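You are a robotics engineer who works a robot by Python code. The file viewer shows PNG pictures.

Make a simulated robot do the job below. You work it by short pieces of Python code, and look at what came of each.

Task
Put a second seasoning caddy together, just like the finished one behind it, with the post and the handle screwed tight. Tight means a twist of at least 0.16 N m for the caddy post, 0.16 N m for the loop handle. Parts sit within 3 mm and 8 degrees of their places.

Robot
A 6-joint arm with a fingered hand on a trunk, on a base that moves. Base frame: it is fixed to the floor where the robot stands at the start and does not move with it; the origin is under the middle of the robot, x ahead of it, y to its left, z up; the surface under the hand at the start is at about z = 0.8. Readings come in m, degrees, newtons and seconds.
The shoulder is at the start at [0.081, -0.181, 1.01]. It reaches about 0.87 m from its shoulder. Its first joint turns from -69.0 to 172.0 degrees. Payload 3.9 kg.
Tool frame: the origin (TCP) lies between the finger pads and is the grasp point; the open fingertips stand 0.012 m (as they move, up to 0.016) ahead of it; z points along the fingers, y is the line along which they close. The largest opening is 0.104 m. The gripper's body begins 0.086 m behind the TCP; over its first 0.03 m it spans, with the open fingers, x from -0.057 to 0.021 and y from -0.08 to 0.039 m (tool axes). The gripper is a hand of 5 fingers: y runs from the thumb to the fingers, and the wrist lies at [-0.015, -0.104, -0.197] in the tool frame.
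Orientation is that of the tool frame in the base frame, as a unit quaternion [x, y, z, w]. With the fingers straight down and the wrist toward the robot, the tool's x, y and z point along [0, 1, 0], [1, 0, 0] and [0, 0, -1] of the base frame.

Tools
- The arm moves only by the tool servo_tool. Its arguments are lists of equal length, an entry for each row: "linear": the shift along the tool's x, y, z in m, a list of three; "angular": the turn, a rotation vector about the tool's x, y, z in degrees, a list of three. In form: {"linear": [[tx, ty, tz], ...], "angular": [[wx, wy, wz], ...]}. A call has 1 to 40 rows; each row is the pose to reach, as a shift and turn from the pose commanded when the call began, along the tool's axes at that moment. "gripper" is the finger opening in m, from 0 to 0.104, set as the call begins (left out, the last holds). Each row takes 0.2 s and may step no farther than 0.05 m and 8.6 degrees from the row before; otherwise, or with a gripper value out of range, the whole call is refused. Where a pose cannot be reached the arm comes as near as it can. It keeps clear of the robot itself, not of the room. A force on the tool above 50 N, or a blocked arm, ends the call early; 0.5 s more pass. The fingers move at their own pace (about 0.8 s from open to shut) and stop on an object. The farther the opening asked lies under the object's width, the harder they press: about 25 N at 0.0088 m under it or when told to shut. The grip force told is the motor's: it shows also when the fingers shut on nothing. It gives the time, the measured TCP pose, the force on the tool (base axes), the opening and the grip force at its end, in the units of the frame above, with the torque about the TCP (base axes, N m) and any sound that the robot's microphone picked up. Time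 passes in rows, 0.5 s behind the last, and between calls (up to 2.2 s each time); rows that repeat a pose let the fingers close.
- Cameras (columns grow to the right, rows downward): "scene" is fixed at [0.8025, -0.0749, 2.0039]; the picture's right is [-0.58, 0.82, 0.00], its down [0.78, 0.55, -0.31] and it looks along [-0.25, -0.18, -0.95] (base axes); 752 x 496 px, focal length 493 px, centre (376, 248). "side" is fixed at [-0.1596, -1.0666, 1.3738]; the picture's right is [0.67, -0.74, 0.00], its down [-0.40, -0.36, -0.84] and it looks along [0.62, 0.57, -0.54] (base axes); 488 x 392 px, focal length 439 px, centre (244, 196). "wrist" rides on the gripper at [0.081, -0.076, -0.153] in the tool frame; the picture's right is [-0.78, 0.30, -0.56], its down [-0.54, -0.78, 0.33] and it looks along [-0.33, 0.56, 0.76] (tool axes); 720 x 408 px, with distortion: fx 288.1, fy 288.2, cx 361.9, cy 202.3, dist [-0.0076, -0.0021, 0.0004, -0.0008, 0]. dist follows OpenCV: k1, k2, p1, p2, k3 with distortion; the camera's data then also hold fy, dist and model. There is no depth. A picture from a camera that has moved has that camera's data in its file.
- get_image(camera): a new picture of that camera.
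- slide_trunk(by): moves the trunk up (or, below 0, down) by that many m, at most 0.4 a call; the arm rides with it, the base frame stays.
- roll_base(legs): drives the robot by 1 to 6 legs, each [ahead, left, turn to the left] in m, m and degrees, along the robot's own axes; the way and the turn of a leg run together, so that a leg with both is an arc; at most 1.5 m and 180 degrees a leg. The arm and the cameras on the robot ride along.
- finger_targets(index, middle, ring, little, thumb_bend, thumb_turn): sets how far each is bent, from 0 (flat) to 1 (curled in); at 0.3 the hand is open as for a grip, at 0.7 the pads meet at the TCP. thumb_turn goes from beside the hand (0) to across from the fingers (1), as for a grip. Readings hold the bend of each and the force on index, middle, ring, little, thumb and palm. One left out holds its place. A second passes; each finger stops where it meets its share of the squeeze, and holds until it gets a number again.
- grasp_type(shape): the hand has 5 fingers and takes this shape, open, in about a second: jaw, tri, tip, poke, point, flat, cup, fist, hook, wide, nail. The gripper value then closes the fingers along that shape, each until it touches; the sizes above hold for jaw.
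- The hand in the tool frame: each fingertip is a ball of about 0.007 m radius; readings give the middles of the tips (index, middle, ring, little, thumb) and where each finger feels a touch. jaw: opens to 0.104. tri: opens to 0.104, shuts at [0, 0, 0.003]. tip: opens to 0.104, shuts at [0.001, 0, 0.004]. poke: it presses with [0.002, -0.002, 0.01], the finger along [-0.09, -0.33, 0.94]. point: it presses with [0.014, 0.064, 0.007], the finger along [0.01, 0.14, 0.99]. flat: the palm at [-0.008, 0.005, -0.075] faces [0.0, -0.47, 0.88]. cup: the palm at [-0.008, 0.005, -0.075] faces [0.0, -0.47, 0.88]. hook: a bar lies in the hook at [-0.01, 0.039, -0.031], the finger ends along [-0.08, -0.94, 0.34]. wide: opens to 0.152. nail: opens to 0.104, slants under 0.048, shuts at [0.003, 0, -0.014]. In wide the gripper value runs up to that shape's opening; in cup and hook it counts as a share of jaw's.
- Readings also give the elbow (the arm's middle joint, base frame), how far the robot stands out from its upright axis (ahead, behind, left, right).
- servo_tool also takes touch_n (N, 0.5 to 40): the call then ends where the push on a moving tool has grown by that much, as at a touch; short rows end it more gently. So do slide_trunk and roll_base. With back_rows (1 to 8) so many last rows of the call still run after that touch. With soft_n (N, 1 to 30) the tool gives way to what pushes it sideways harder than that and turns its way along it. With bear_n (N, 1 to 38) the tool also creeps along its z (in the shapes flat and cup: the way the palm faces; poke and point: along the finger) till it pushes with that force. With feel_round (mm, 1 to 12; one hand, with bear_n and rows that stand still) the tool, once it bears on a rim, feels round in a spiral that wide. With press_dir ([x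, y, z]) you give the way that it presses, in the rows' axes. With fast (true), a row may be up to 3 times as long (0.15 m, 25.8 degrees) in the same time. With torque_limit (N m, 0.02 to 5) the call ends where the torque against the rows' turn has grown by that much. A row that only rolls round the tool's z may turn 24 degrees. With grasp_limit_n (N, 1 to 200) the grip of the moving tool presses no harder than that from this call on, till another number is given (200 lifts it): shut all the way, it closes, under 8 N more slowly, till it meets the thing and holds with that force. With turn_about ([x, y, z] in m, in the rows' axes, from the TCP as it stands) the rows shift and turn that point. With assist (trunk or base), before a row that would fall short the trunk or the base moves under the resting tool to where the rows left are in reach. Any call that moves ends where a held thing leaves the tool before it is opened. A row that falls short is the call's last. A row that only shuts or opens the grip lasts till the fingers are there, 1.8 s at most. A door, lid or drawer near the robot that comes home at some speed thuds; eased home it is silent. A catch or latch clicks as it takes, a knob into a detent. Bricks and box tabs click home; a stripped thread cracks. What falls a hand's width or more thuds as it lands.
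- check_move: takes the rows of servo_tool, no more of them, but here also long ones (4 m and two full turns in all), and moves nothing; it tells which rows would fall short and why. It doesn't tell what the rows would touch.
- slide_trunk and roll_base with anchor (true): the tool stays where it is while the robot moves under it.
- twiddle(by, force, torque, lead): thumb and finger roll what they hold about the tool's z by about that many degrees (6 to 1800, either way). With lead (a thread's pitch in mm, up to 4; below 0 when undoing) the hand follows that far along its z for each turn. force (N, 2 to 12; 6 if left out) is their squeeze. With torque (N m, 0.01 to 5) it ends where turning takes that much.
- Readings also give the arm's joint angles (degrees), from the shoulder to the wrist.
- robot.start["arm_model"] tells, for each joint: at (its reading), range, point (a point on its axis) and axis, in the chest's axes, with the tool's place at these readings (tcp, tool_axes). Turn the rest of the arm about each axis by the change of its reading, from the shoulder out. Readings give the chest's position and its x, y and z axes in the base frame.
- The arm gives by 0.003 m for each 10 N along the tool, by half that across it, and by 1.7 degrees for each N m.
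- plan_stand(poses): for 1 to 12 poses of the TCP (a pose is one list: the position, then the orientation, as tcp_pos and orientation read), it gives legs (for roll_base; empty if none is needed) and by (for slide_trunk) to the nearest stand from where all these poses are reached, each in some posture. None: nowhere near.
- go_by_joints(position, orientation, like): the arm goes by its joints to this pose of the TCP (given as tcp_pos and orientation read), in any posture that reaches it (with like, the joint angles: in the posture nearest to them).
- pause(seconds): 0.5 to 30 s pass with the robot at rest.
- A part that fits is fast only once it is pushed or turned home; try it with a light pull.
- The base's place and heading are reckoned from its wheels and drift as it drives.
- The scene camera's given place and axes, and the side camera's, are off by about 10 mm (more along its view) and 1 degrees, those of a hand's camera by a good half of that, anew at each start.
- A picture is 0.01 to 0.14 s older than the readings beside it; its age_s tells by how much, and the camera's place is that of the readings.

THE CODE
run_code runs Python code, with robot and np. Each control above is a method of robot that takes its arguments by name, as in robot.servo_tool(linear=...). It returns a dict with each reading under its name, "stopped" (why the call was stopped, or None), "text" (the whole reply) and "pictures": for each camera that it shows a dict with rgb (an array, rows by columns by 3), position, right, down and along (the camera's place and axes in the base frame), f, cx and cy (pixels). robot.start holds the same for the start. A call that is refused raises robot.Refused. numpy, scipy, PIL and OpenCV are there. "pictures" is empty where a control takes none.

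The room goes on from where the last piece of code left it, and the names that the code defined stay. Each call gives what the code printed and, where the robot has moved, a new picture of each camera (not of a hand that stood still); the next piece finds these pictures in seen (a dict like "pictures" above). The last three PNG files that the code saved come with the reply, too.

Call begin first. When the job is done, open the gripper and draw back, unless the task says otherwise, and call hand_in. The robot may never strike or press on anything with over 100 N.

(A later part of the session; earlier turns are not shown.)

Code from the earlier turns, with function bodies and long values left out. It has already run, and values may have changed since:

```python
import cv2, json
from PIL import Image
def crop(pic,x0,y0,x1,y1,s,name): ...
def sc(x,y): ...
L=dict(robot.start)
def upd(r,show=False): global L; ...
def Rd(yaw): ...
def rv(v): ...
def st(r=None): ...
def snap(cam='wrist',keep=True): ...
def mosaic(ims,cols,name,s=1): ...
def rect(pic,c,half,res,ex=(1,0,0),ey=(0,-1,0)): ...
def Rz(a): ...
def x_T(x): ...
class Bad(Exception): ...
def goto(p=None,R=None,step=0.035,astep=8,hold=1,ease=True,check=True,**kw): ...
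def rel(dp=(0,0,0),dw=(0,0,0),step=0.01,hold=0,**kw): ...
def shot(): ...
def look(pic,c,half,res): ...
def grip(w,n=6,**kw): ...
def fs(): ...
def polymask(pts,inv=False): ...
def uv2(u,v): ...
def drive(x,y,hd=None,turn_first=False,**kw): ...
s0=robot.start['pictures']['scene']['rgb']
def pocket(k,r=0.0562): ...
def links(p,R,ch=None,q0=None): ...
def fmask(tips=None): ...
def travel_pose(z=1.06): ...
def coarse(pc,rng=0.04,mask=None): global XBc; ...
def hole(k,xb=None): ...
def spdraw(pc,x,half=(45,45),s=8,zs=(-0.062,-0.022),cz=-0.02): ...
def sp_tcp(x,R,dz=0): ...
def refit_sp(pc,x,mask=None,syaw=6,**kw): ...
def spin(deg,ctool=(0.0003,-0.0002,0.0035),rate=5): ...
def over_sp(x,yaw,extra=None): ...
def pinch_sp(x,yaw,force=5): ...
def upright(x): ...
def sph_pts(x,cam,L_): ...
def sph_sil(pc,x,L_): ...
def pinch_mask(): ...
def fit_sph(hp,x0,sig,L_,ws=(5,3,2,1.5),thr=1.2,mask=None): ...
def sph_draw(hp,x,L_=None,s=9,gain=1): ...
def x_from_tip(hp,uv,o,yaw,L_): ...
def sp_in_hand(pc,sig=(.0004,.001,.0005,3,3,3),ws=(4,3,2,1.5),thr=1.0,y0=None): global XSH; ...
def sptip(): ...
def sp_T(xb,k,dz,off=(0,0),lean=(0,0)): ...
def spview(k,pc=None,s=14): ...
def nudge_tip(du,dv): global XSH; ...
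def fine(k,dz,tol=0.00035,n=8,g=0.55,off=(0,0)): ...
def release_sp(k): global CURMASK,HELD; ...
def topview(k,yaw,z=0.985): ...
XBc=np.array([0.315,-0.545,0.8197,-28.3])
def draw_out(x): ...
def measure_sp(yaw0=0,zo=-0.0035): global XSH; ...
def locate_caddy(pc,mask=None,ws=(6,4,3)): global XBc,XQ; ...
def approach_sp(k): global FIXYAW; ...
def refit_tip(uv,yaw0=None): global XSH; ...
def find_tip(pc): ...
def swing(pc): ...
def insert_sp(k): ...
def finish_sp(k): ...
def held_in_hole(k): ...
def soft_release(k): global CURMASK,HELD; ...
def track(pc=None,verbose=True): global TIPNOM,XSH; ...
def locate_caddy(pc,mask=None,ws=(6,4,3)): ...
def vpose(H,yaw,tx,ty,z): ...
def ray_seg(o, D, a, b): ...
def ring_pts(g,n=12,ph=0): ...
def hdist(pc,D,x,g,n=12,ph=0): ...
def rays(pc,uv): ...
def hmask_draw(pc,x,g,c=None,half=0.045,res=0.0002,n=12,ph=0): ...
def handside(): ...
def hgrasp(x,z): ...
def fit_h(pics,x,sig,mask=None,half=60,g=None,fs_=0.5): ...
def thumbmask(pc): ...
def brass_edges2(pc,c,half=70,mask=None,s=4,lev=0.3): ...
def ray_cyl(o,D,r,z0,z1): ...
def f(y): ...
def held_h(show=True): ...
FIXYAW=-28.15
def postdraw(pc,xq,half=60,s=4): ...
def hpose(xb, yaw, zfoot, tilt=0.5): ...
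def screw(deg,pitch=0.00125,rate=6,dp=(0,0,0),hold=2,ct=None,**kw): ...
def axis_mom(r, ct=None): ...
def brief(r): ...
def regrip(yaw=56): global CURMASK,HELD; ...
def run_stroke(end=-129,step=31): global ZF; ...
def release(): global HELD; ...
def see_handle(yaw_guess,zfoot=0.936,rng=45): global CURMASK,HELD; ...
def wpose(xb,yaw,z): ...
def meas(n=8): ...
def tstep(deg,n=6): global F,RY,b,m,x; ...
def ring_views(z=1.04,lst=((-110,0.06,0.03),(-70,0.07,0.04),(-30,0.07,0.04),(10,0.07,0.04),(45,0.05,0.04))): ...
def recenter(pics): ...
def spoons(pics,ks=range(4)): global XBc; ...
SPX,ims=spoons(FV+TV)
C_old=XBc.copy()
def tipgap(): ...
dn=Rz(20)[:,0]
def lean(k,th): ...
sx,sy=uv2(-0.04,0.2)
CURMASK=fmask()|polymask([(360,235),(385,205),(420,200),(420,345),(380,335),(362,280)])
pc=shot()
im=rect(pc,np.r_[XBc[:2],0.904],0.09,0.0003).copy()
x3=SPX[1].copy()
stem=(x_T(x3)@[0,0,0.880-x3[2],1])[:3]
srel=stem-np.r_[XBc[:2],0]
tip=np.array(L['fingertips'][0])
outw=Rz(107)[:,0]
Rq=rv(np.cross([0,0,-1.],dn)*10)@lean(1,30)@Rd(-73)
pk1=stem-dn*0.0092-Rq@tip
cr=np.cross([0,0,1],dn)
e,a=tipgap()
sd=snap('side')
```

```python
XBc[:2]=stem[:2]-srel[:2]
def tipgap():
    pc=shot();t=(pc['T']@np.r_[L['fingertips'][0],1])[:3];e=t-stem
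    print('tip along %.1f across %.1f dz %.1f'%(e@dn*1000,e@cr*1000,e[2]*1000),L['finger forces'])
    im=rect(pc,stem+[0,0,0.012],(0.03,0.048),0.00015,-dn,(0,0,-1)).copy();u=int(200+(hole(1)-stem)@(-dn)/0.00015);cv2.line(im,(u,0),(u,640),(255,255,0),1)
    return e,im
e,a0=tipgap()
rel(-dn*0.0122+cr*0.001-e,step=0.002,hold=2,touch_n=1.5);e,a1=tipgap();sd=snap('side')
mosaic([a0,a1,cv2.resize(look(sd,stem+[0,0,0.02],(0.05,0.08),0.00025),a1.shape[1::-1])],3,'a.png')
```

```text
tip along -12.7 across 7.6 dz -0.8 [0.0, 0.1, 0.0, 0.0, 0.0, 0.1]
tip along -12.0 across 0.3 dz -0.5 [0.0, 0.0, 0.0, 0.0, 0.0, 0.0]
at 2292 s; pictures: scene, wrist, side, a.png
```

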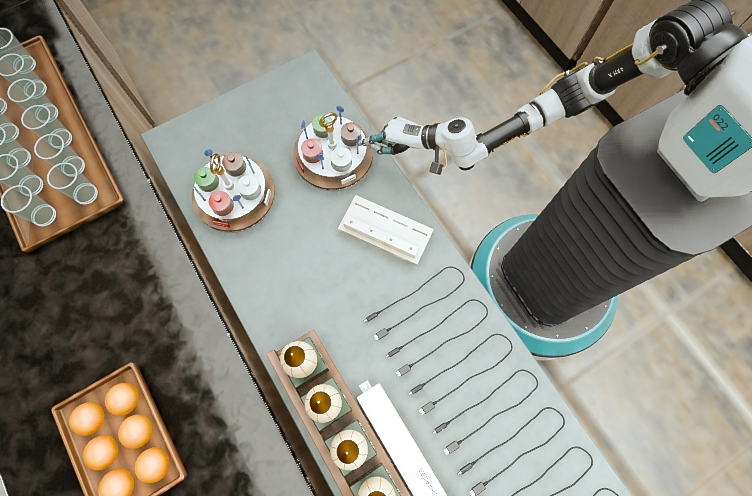

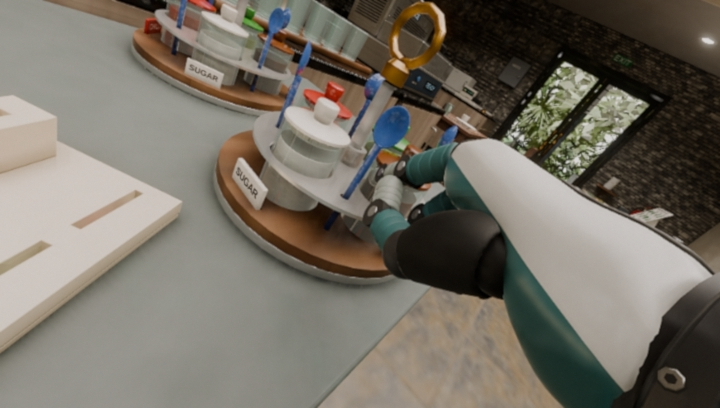

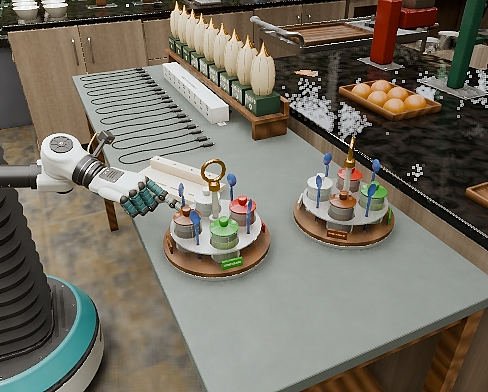

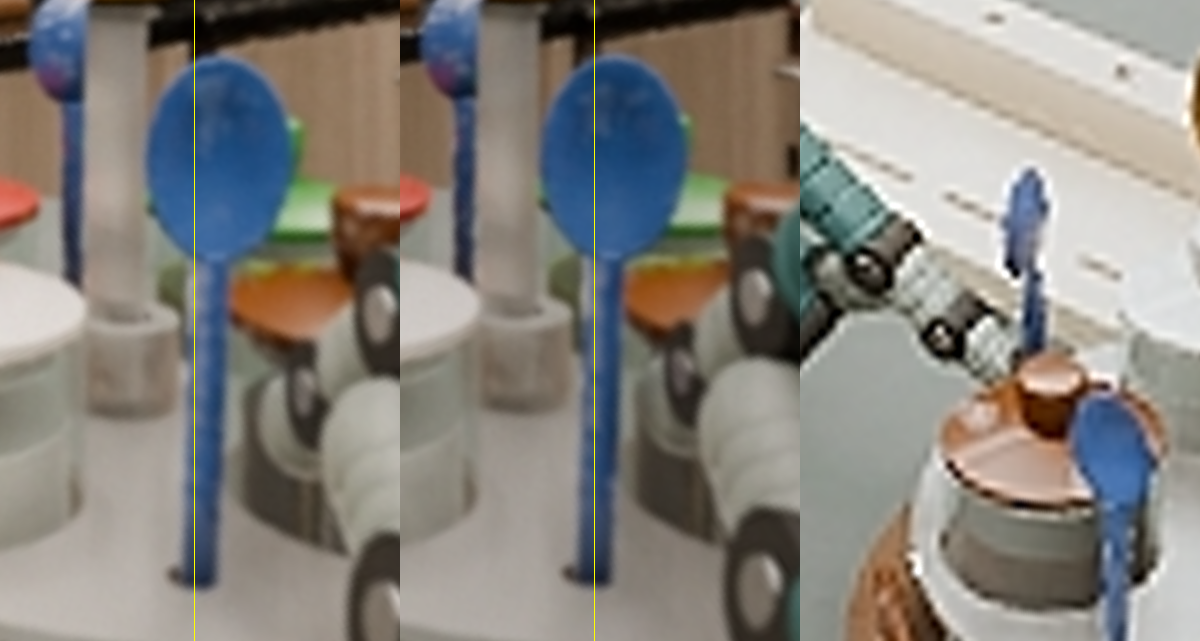

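```python
ims=[]
def lean_px(im):
    b_=(im[...,2].astype(int)-im[...,0])>35;xs=np.arange(400);f=lambda y0,y1,x0,x1:(b_[y0:y1,x0:x1]*xs[x0:x1]).sum()/b_[y0:y1,x0:x1].sum()
    return (f(130,190,110,320)-f(530,570,150,260))*0.15
print(lean_px(a1))
for i in range(7):
    rel(dn*0.001,step=0.0004,hold=3);e,a=tipgap();ims.append(a);l=lean_px(a);print('  lean mm %.1f'%l)
    if l<0.9 or e@dn>-0.0066:break
mosaic(ims,len(ims),'a.png',0.6)
```

```text
2.943844867579895
tip along -11.4 across 0.4 dz -0.4 [0.0, 0.0, 0.1, 0.0, 0.0, 0.0]
  lean mm 2.7
tip along -11.0 across -0.6 dz -0.3 [0.0, 0.1, 0.0, 0.1, 0.1, 0.0]
  lean mm 2.9
tip along -9.1 across -0.7 dz 0.1 [0.0, 0.0, 0.0, 0.0, 0.1, 0.0]
  lean mm 1.5
tip along -8.9 across -1.2 dz 0.6 [0.1, 0.0, 0.0, 0.0, 0.0, 0.0]
  lean mm 1.6
tip along -8.2 across -0.4 dz -0.0 [0.1, 0.0, 0.0, 0.1, 0.0, 0.0]
  lean mm 1.2
tip along -6.5 across -0.4 dz -0.6 [0.0, 0.0, 0.0, 0.0, 0.0, 0.1]
  lean mm 0.0
at 2300 s; pictures: scene, wrist, side, a.png
```

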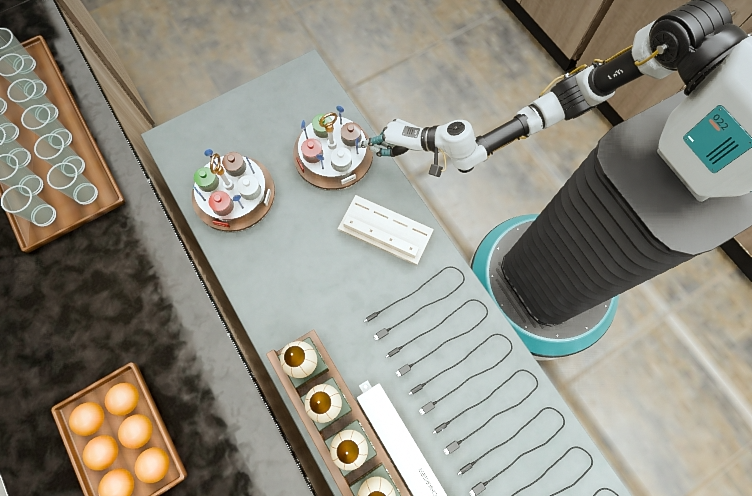

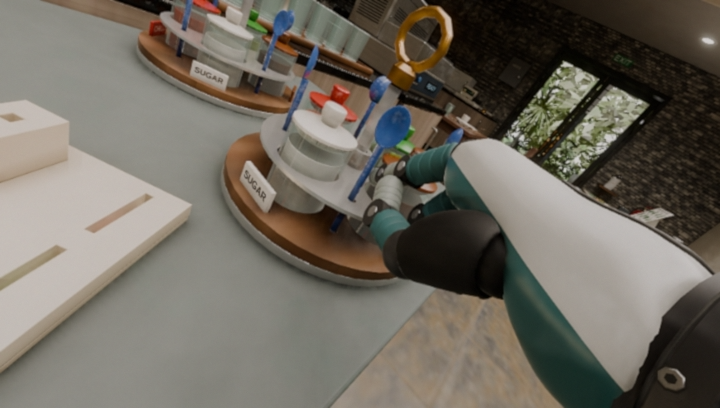

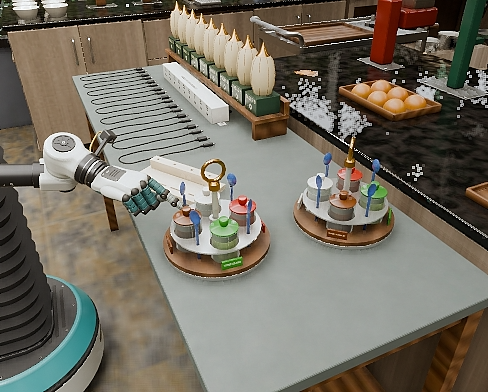

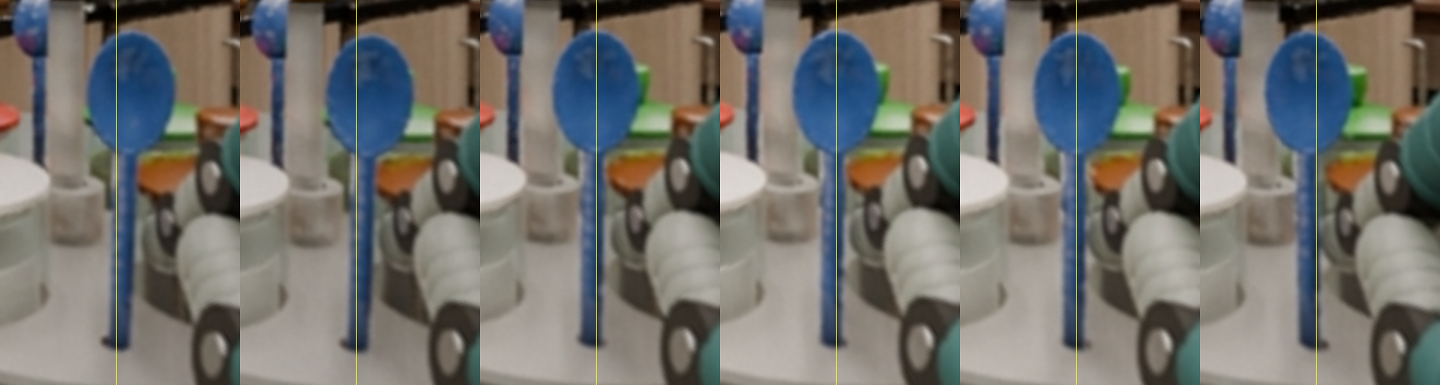

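```python
ims=[]
for d,s_ in((0.002,0.0003),(0.004,0.001)):
    rel(-dn*d,step=s_,hold=3);e,a=tipgap();ims.append(a);print('  lean mm %.1f'%lean_px(a))
rel(cr*0.04,step=0.005,hold=2);e,a=tipgap();ims.append(a);print('  lean mm %.1f'%lean_px(a))
LOWV=shot();st()
mosaic(ims,len(ims),'a.png',0.8)
crop(LOWV,130,0,450,290,3,'b.png')
```

```text
tip along -7.9 across 0.5 dz 0.1 [0.0, 0.1, 0.0, 0.1, 0.1, 0.0]
  lean mm 1.1
tip along -12.2 across 0.1 dz -0.7 [0.0, 0.0, 0.1, 0.0, 0.1, 0.0]
  lean mm 1.3
tip along -13.6 across 39.1 dz -0.4 [0.0, 0.0, 0.0, 0.1, 0.0, 0.0]
  lean mm 0.9
p [ 0.2375 -0.4043  0.8509] yaw -78.7 z [ 0.283 -0.431 -0.857] F [-0.2, -0.5, -0.4] M [-0.03, 0.0, 0.01] w 0.0001 g 0.0 q [-9.9, 19.3, 0.0, 90.7, -47.5, -43.4, 90.0]
at 2306 s; pictures: scene, wrist, side, a.png, b.png
```

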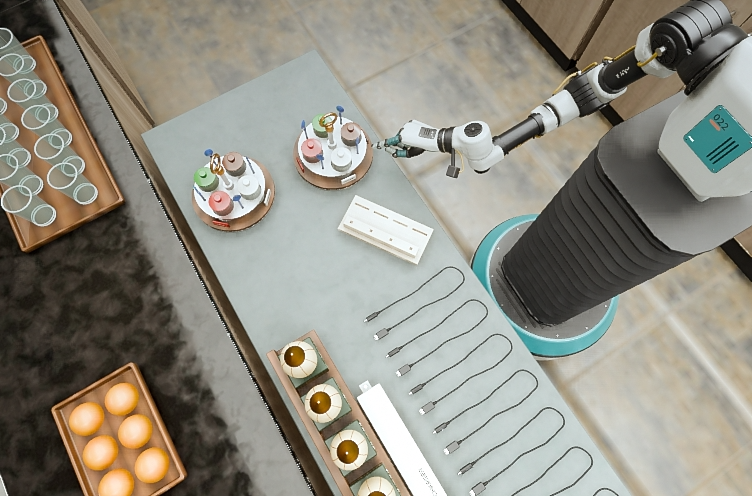

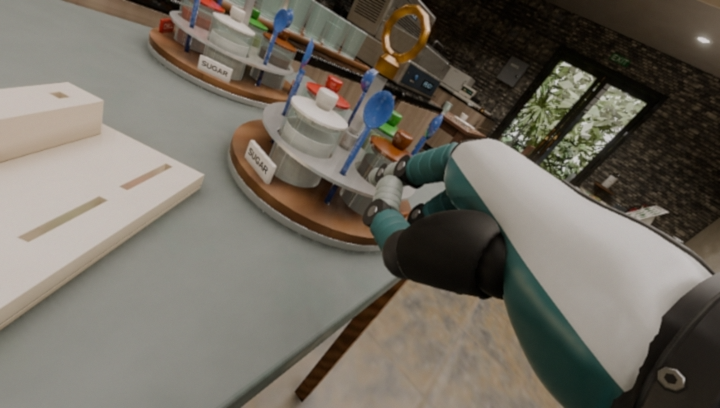

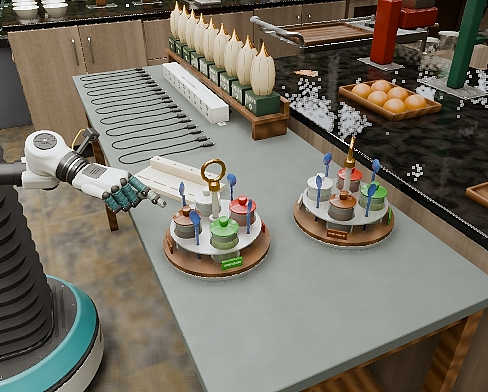

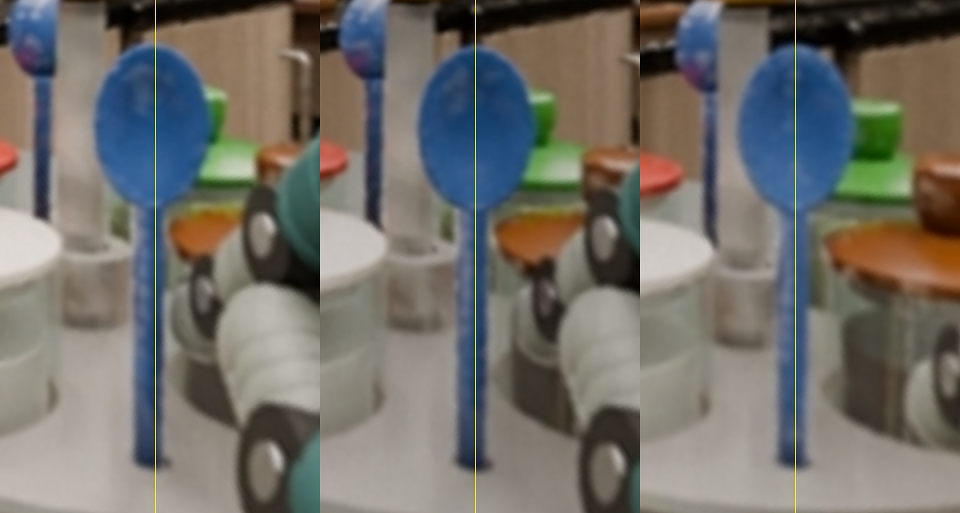

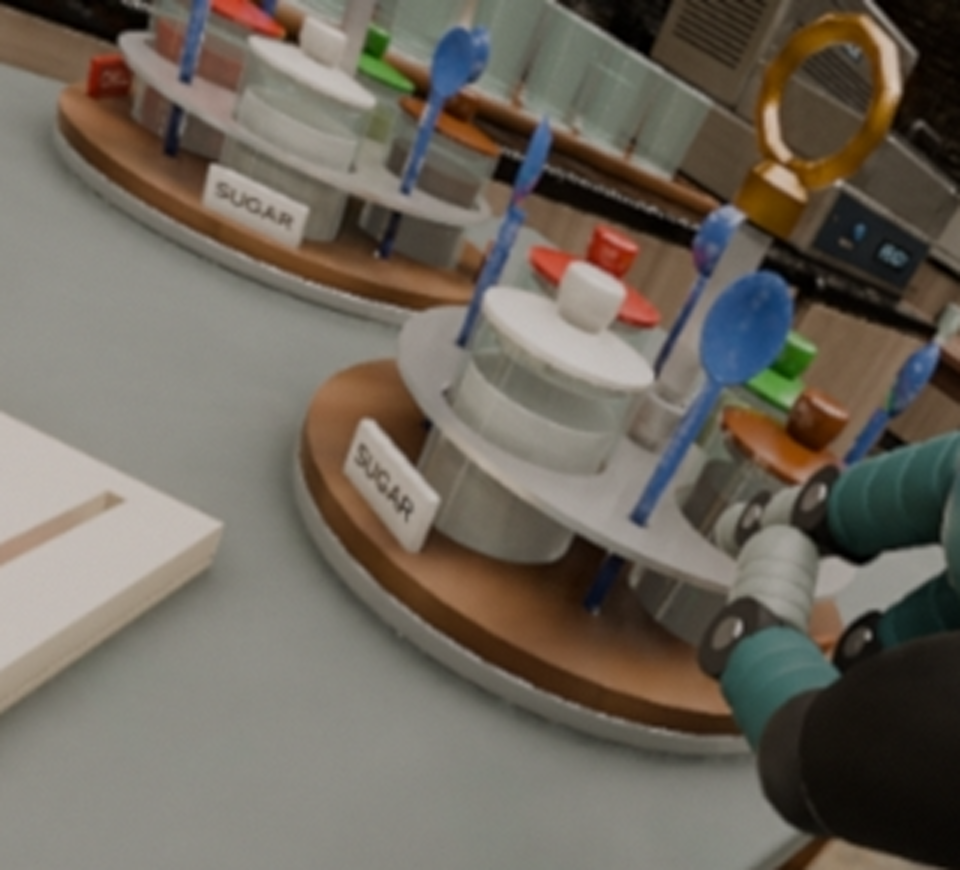

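```python
rel([0,0,0.14],step=0.02,touch_n=3);goto([0.25,-0.42,1.07],Rd(-70));upd(robot.grasp_type(shape='jaw'));grip(0.104,n=4,grasp_limit_n=200);CURMASK=fmask()
ims=[];TV=[]
for k,yw in((1,-65),(0,-65),(2,-70)):
    try:ims.append(topview(k,yw,1.05));TV.append(shot())
    except Bad as e:print(k,e)
mosaic(ims,3,'a.png');st()
```

```text
[  0.3093  -0.5519   0.8199 -28.15  ] 0.10680800278773683 58
0 would fall short: row 7, 8 (row 7: the arm is stretched; short by 0.007 m and 0.0 degrees; the last pose is in reach with the trunk moved by -0.05 m; with assist the robot looks for a place from which the rows are in reach)
[  0.3093  -0.5512   0.8209 -28.15  ] 0.1384610903431418 35
p [ 0.1903 -0.6709  1.052 ] yaw -70.4 z [-0.     0.002 -1.   ] F [0.5, -0.1, -0.3] M [-0.05, 0.0, -0.02] w 0.0964 g 0.1 q [53.8, 45.2, 0.0, 44.6, 17.9, -69.1, 13.1]
at 2325 s; pictures: scene, wrist, side, a.png
```

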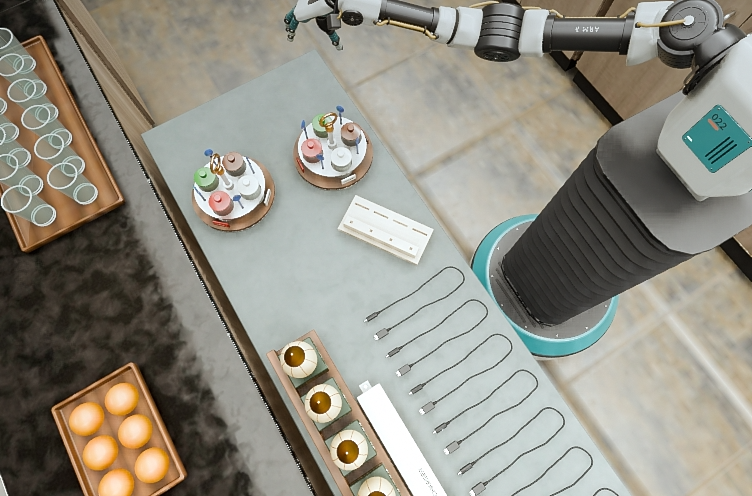

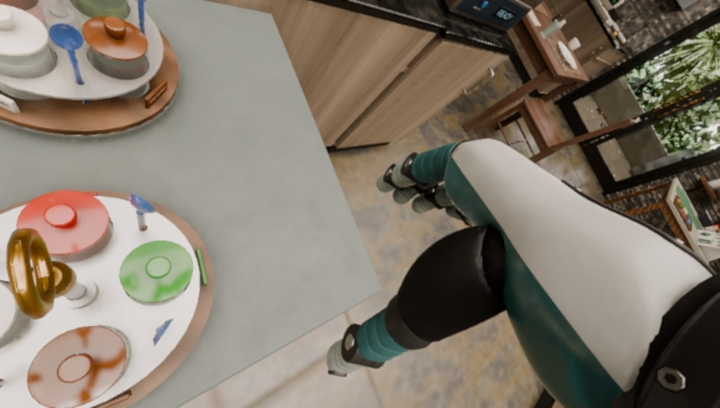

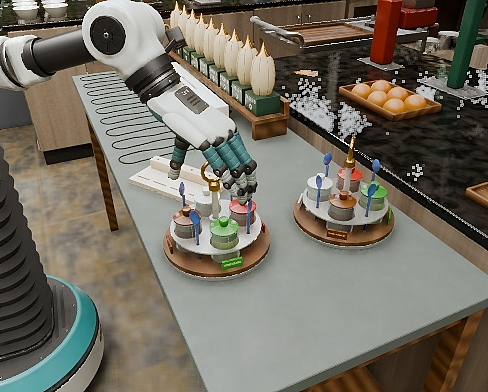

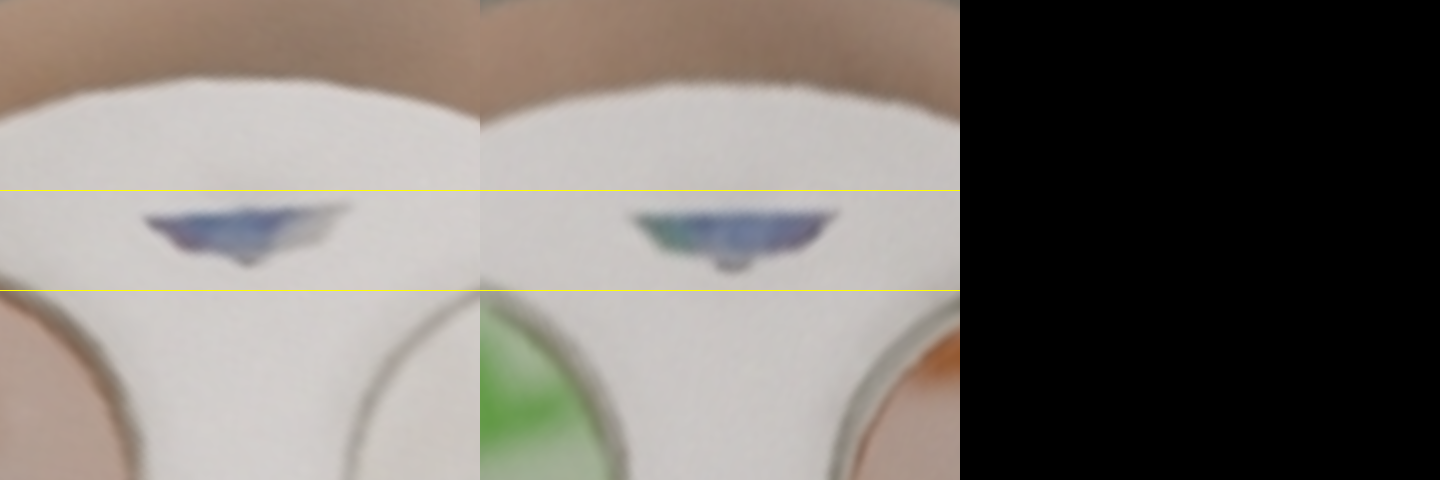

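```python
goto([0.20,-0.52,1.08],Rd(-65),hold=2);pcF=shot()
goto([0.22,-0.33,1.12],Rd(-50));upd(robot.pause(seconds=3));st()
sc=snap('scene');s0=robot.start['pictures']['scene']['rgb']
mosaic([s0[30:496,120:620],sc['rgb'][30:496,120:620]],2,'a.png',1.4)
sd=snap('side');crop(sd,150,120,410,290,5,'b.png')
crop(pcF,80,0,440,360,2.5,'c.png')
```

```text
Traceback (most recent call last):
  File "code284", line 2, in <module>
    goto([0.22,-0.33,1.12],Rd(-50));upd(robot.pause(seconds=3));st()
    ~~~~^^^^^^^^^^^^^^^^^^^^^^^^^^^
  File "code18", line 9, in goto
    if 'would fall short' in t:raise Bad(t.split('\n')[0])
                               ^^^^^^^^^^^^^^^^^^^^^^^^^^^
Bad: would fall short: row 3, 4, 5, 6, 7, 8, 9 (row 3: the arm can't take that pose from this posture; short by 0.021 m and 2.0 degrees; the last pose is in reach with the trunk moved by -0.1 m; with assist the robot looks for a place from which the rows are in reach)
at 2331 s; pictures: scene, wrist, side
```

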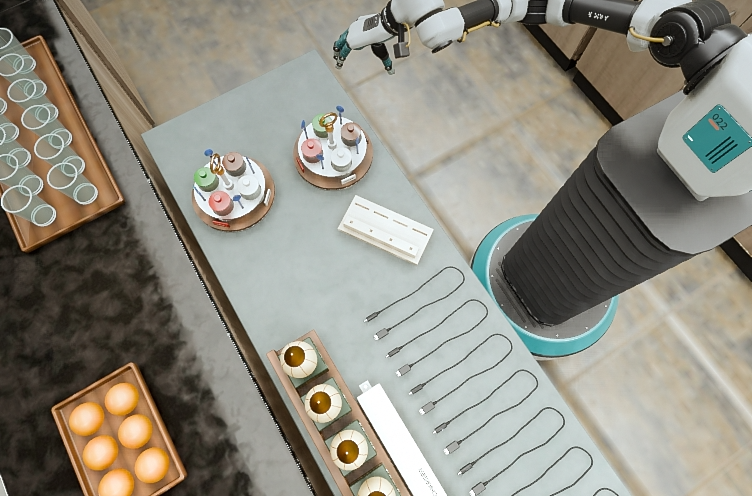

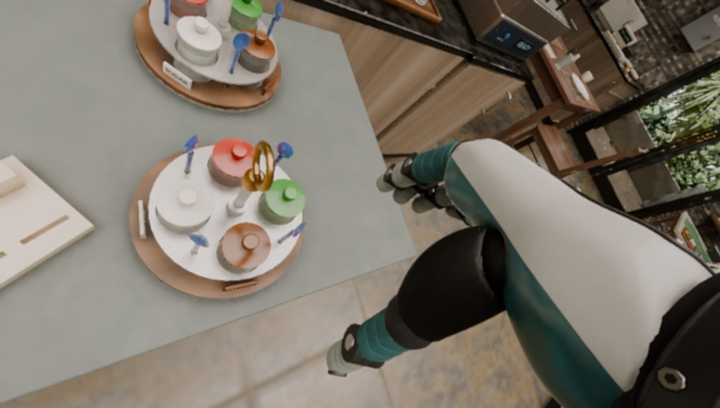

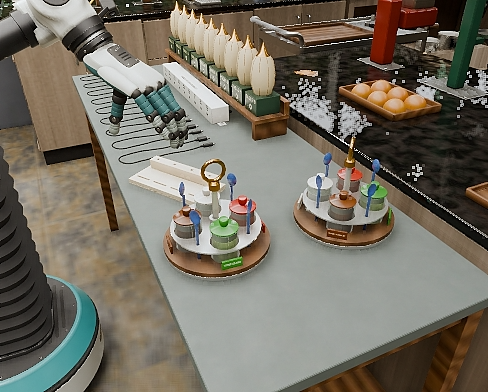

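```python
travel_pose(1.08);upd(robot.pause(seconds=3));st()
sc=snap('scene');s0=robot.start['pictures']['scene']['rgb']
mosaic([s0[30:496,120:620],sc['rgb'][30:496,120:620]],2,'a.png',1.4)
sd=snap('side');crop(sd,150,120,410,290,5,'b.png')
crop(pcF,80,0,440,360,2.5,'c.png')
```

```text
p [ 0.3545 -0.3015  1.0808] yaw -26.0 z [ 0.    -0.004 -1.   ] F [0.4, 0.3, 0.1] M [-0.02, 0.0, -0.01] w 0.0964 g 0.0 q [29.7, 17.9, 0.0, 116.8, 18.3, -107.6, 8.1]
at 2339 s; pictures: scene, wrist, side, a.png, b.png, c.png
```

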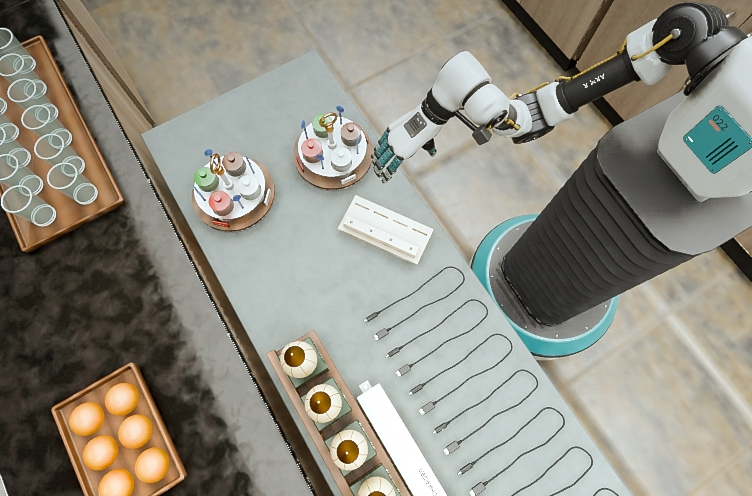

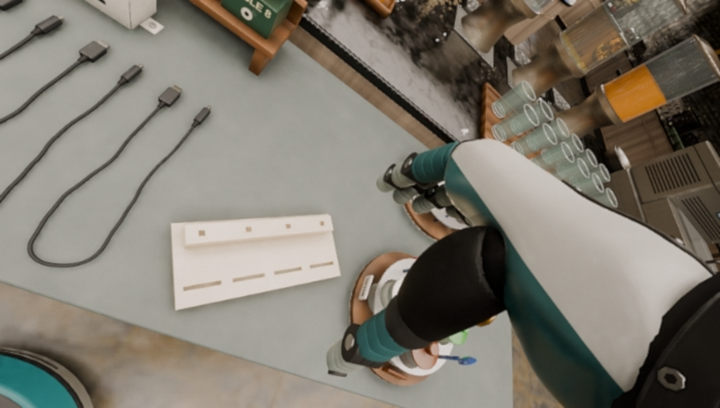

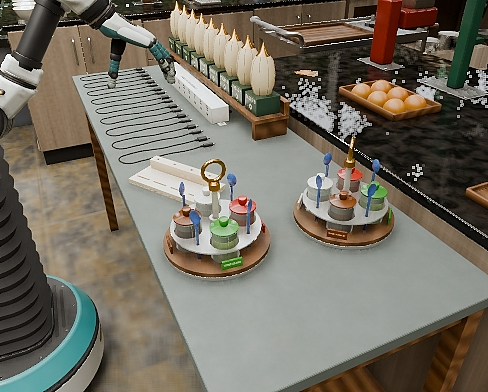

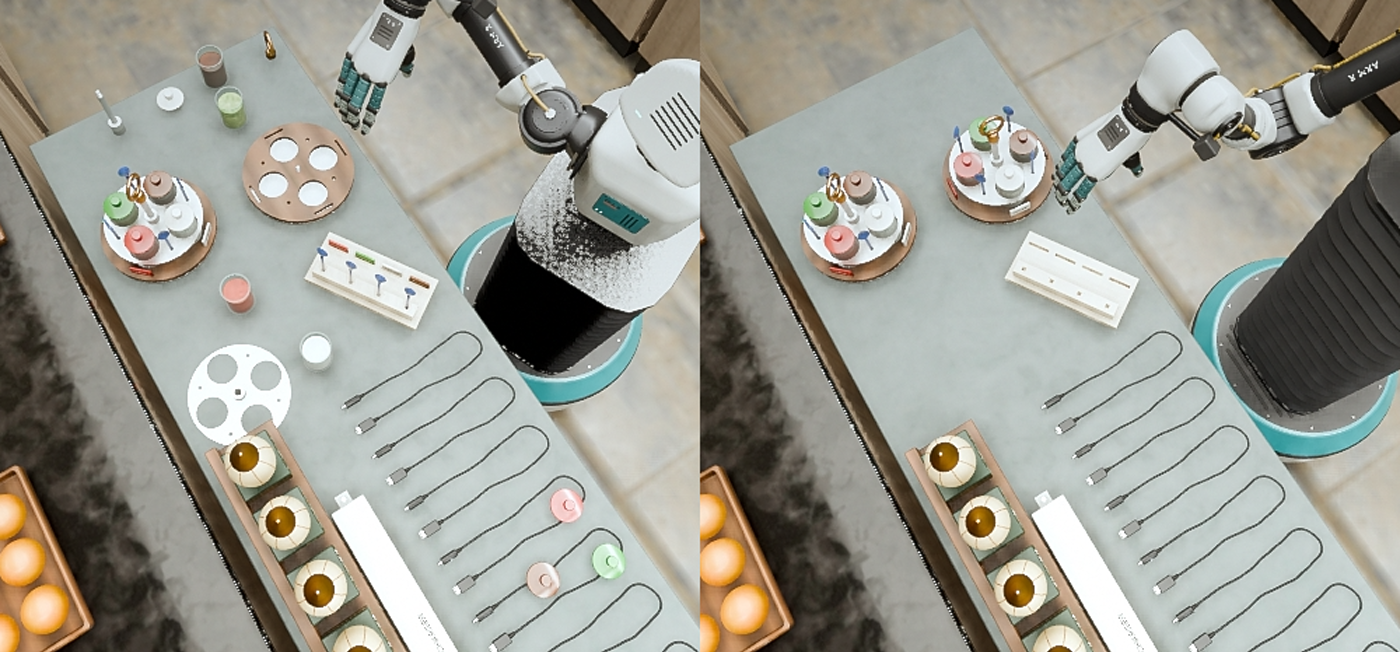

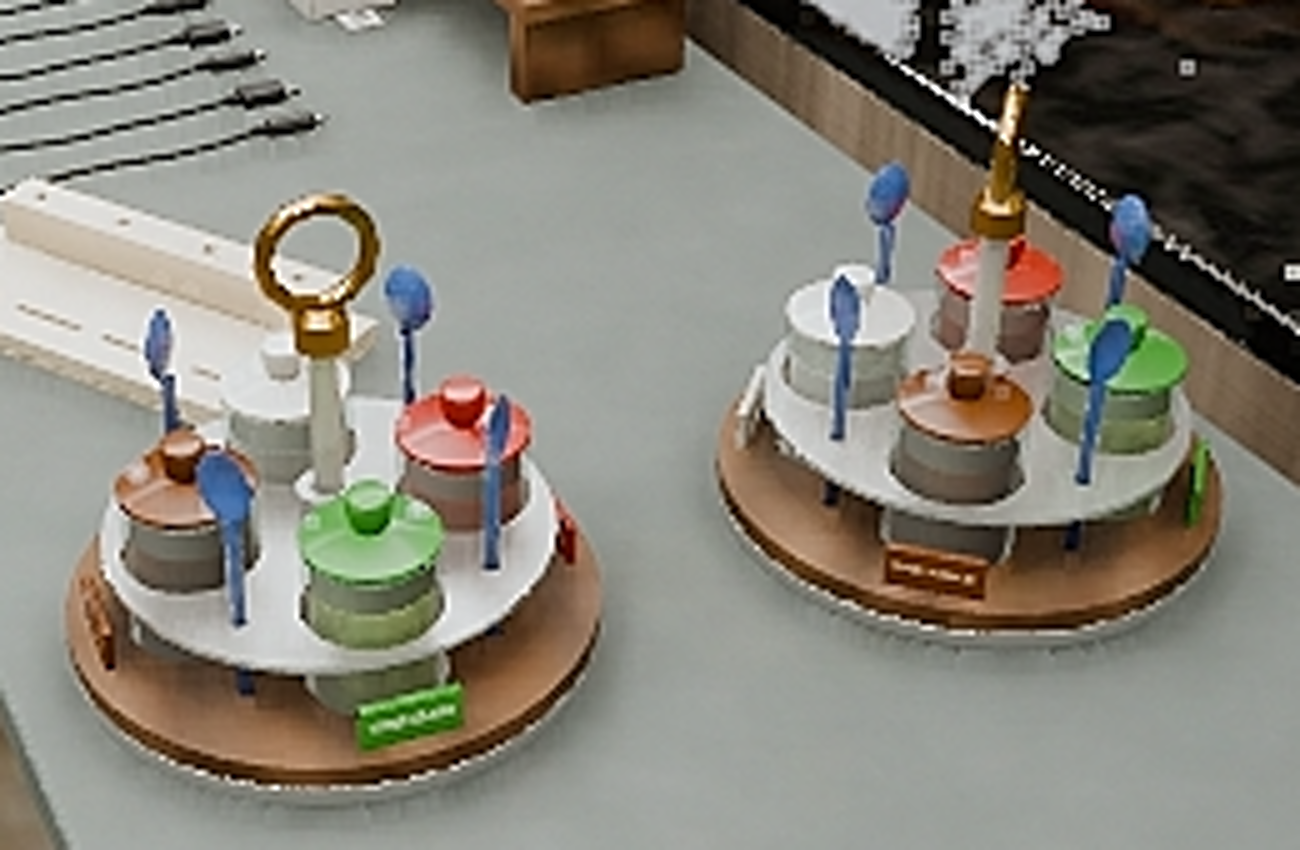

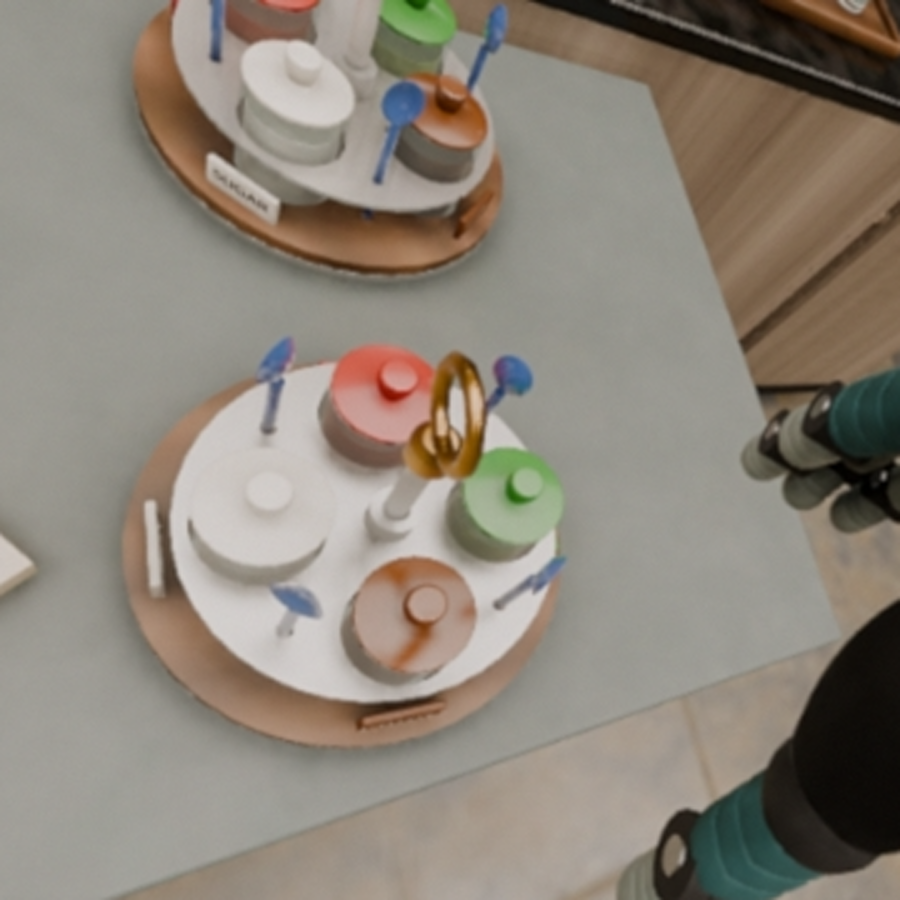

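Request:
hand_in()

```text
Handed in.
```

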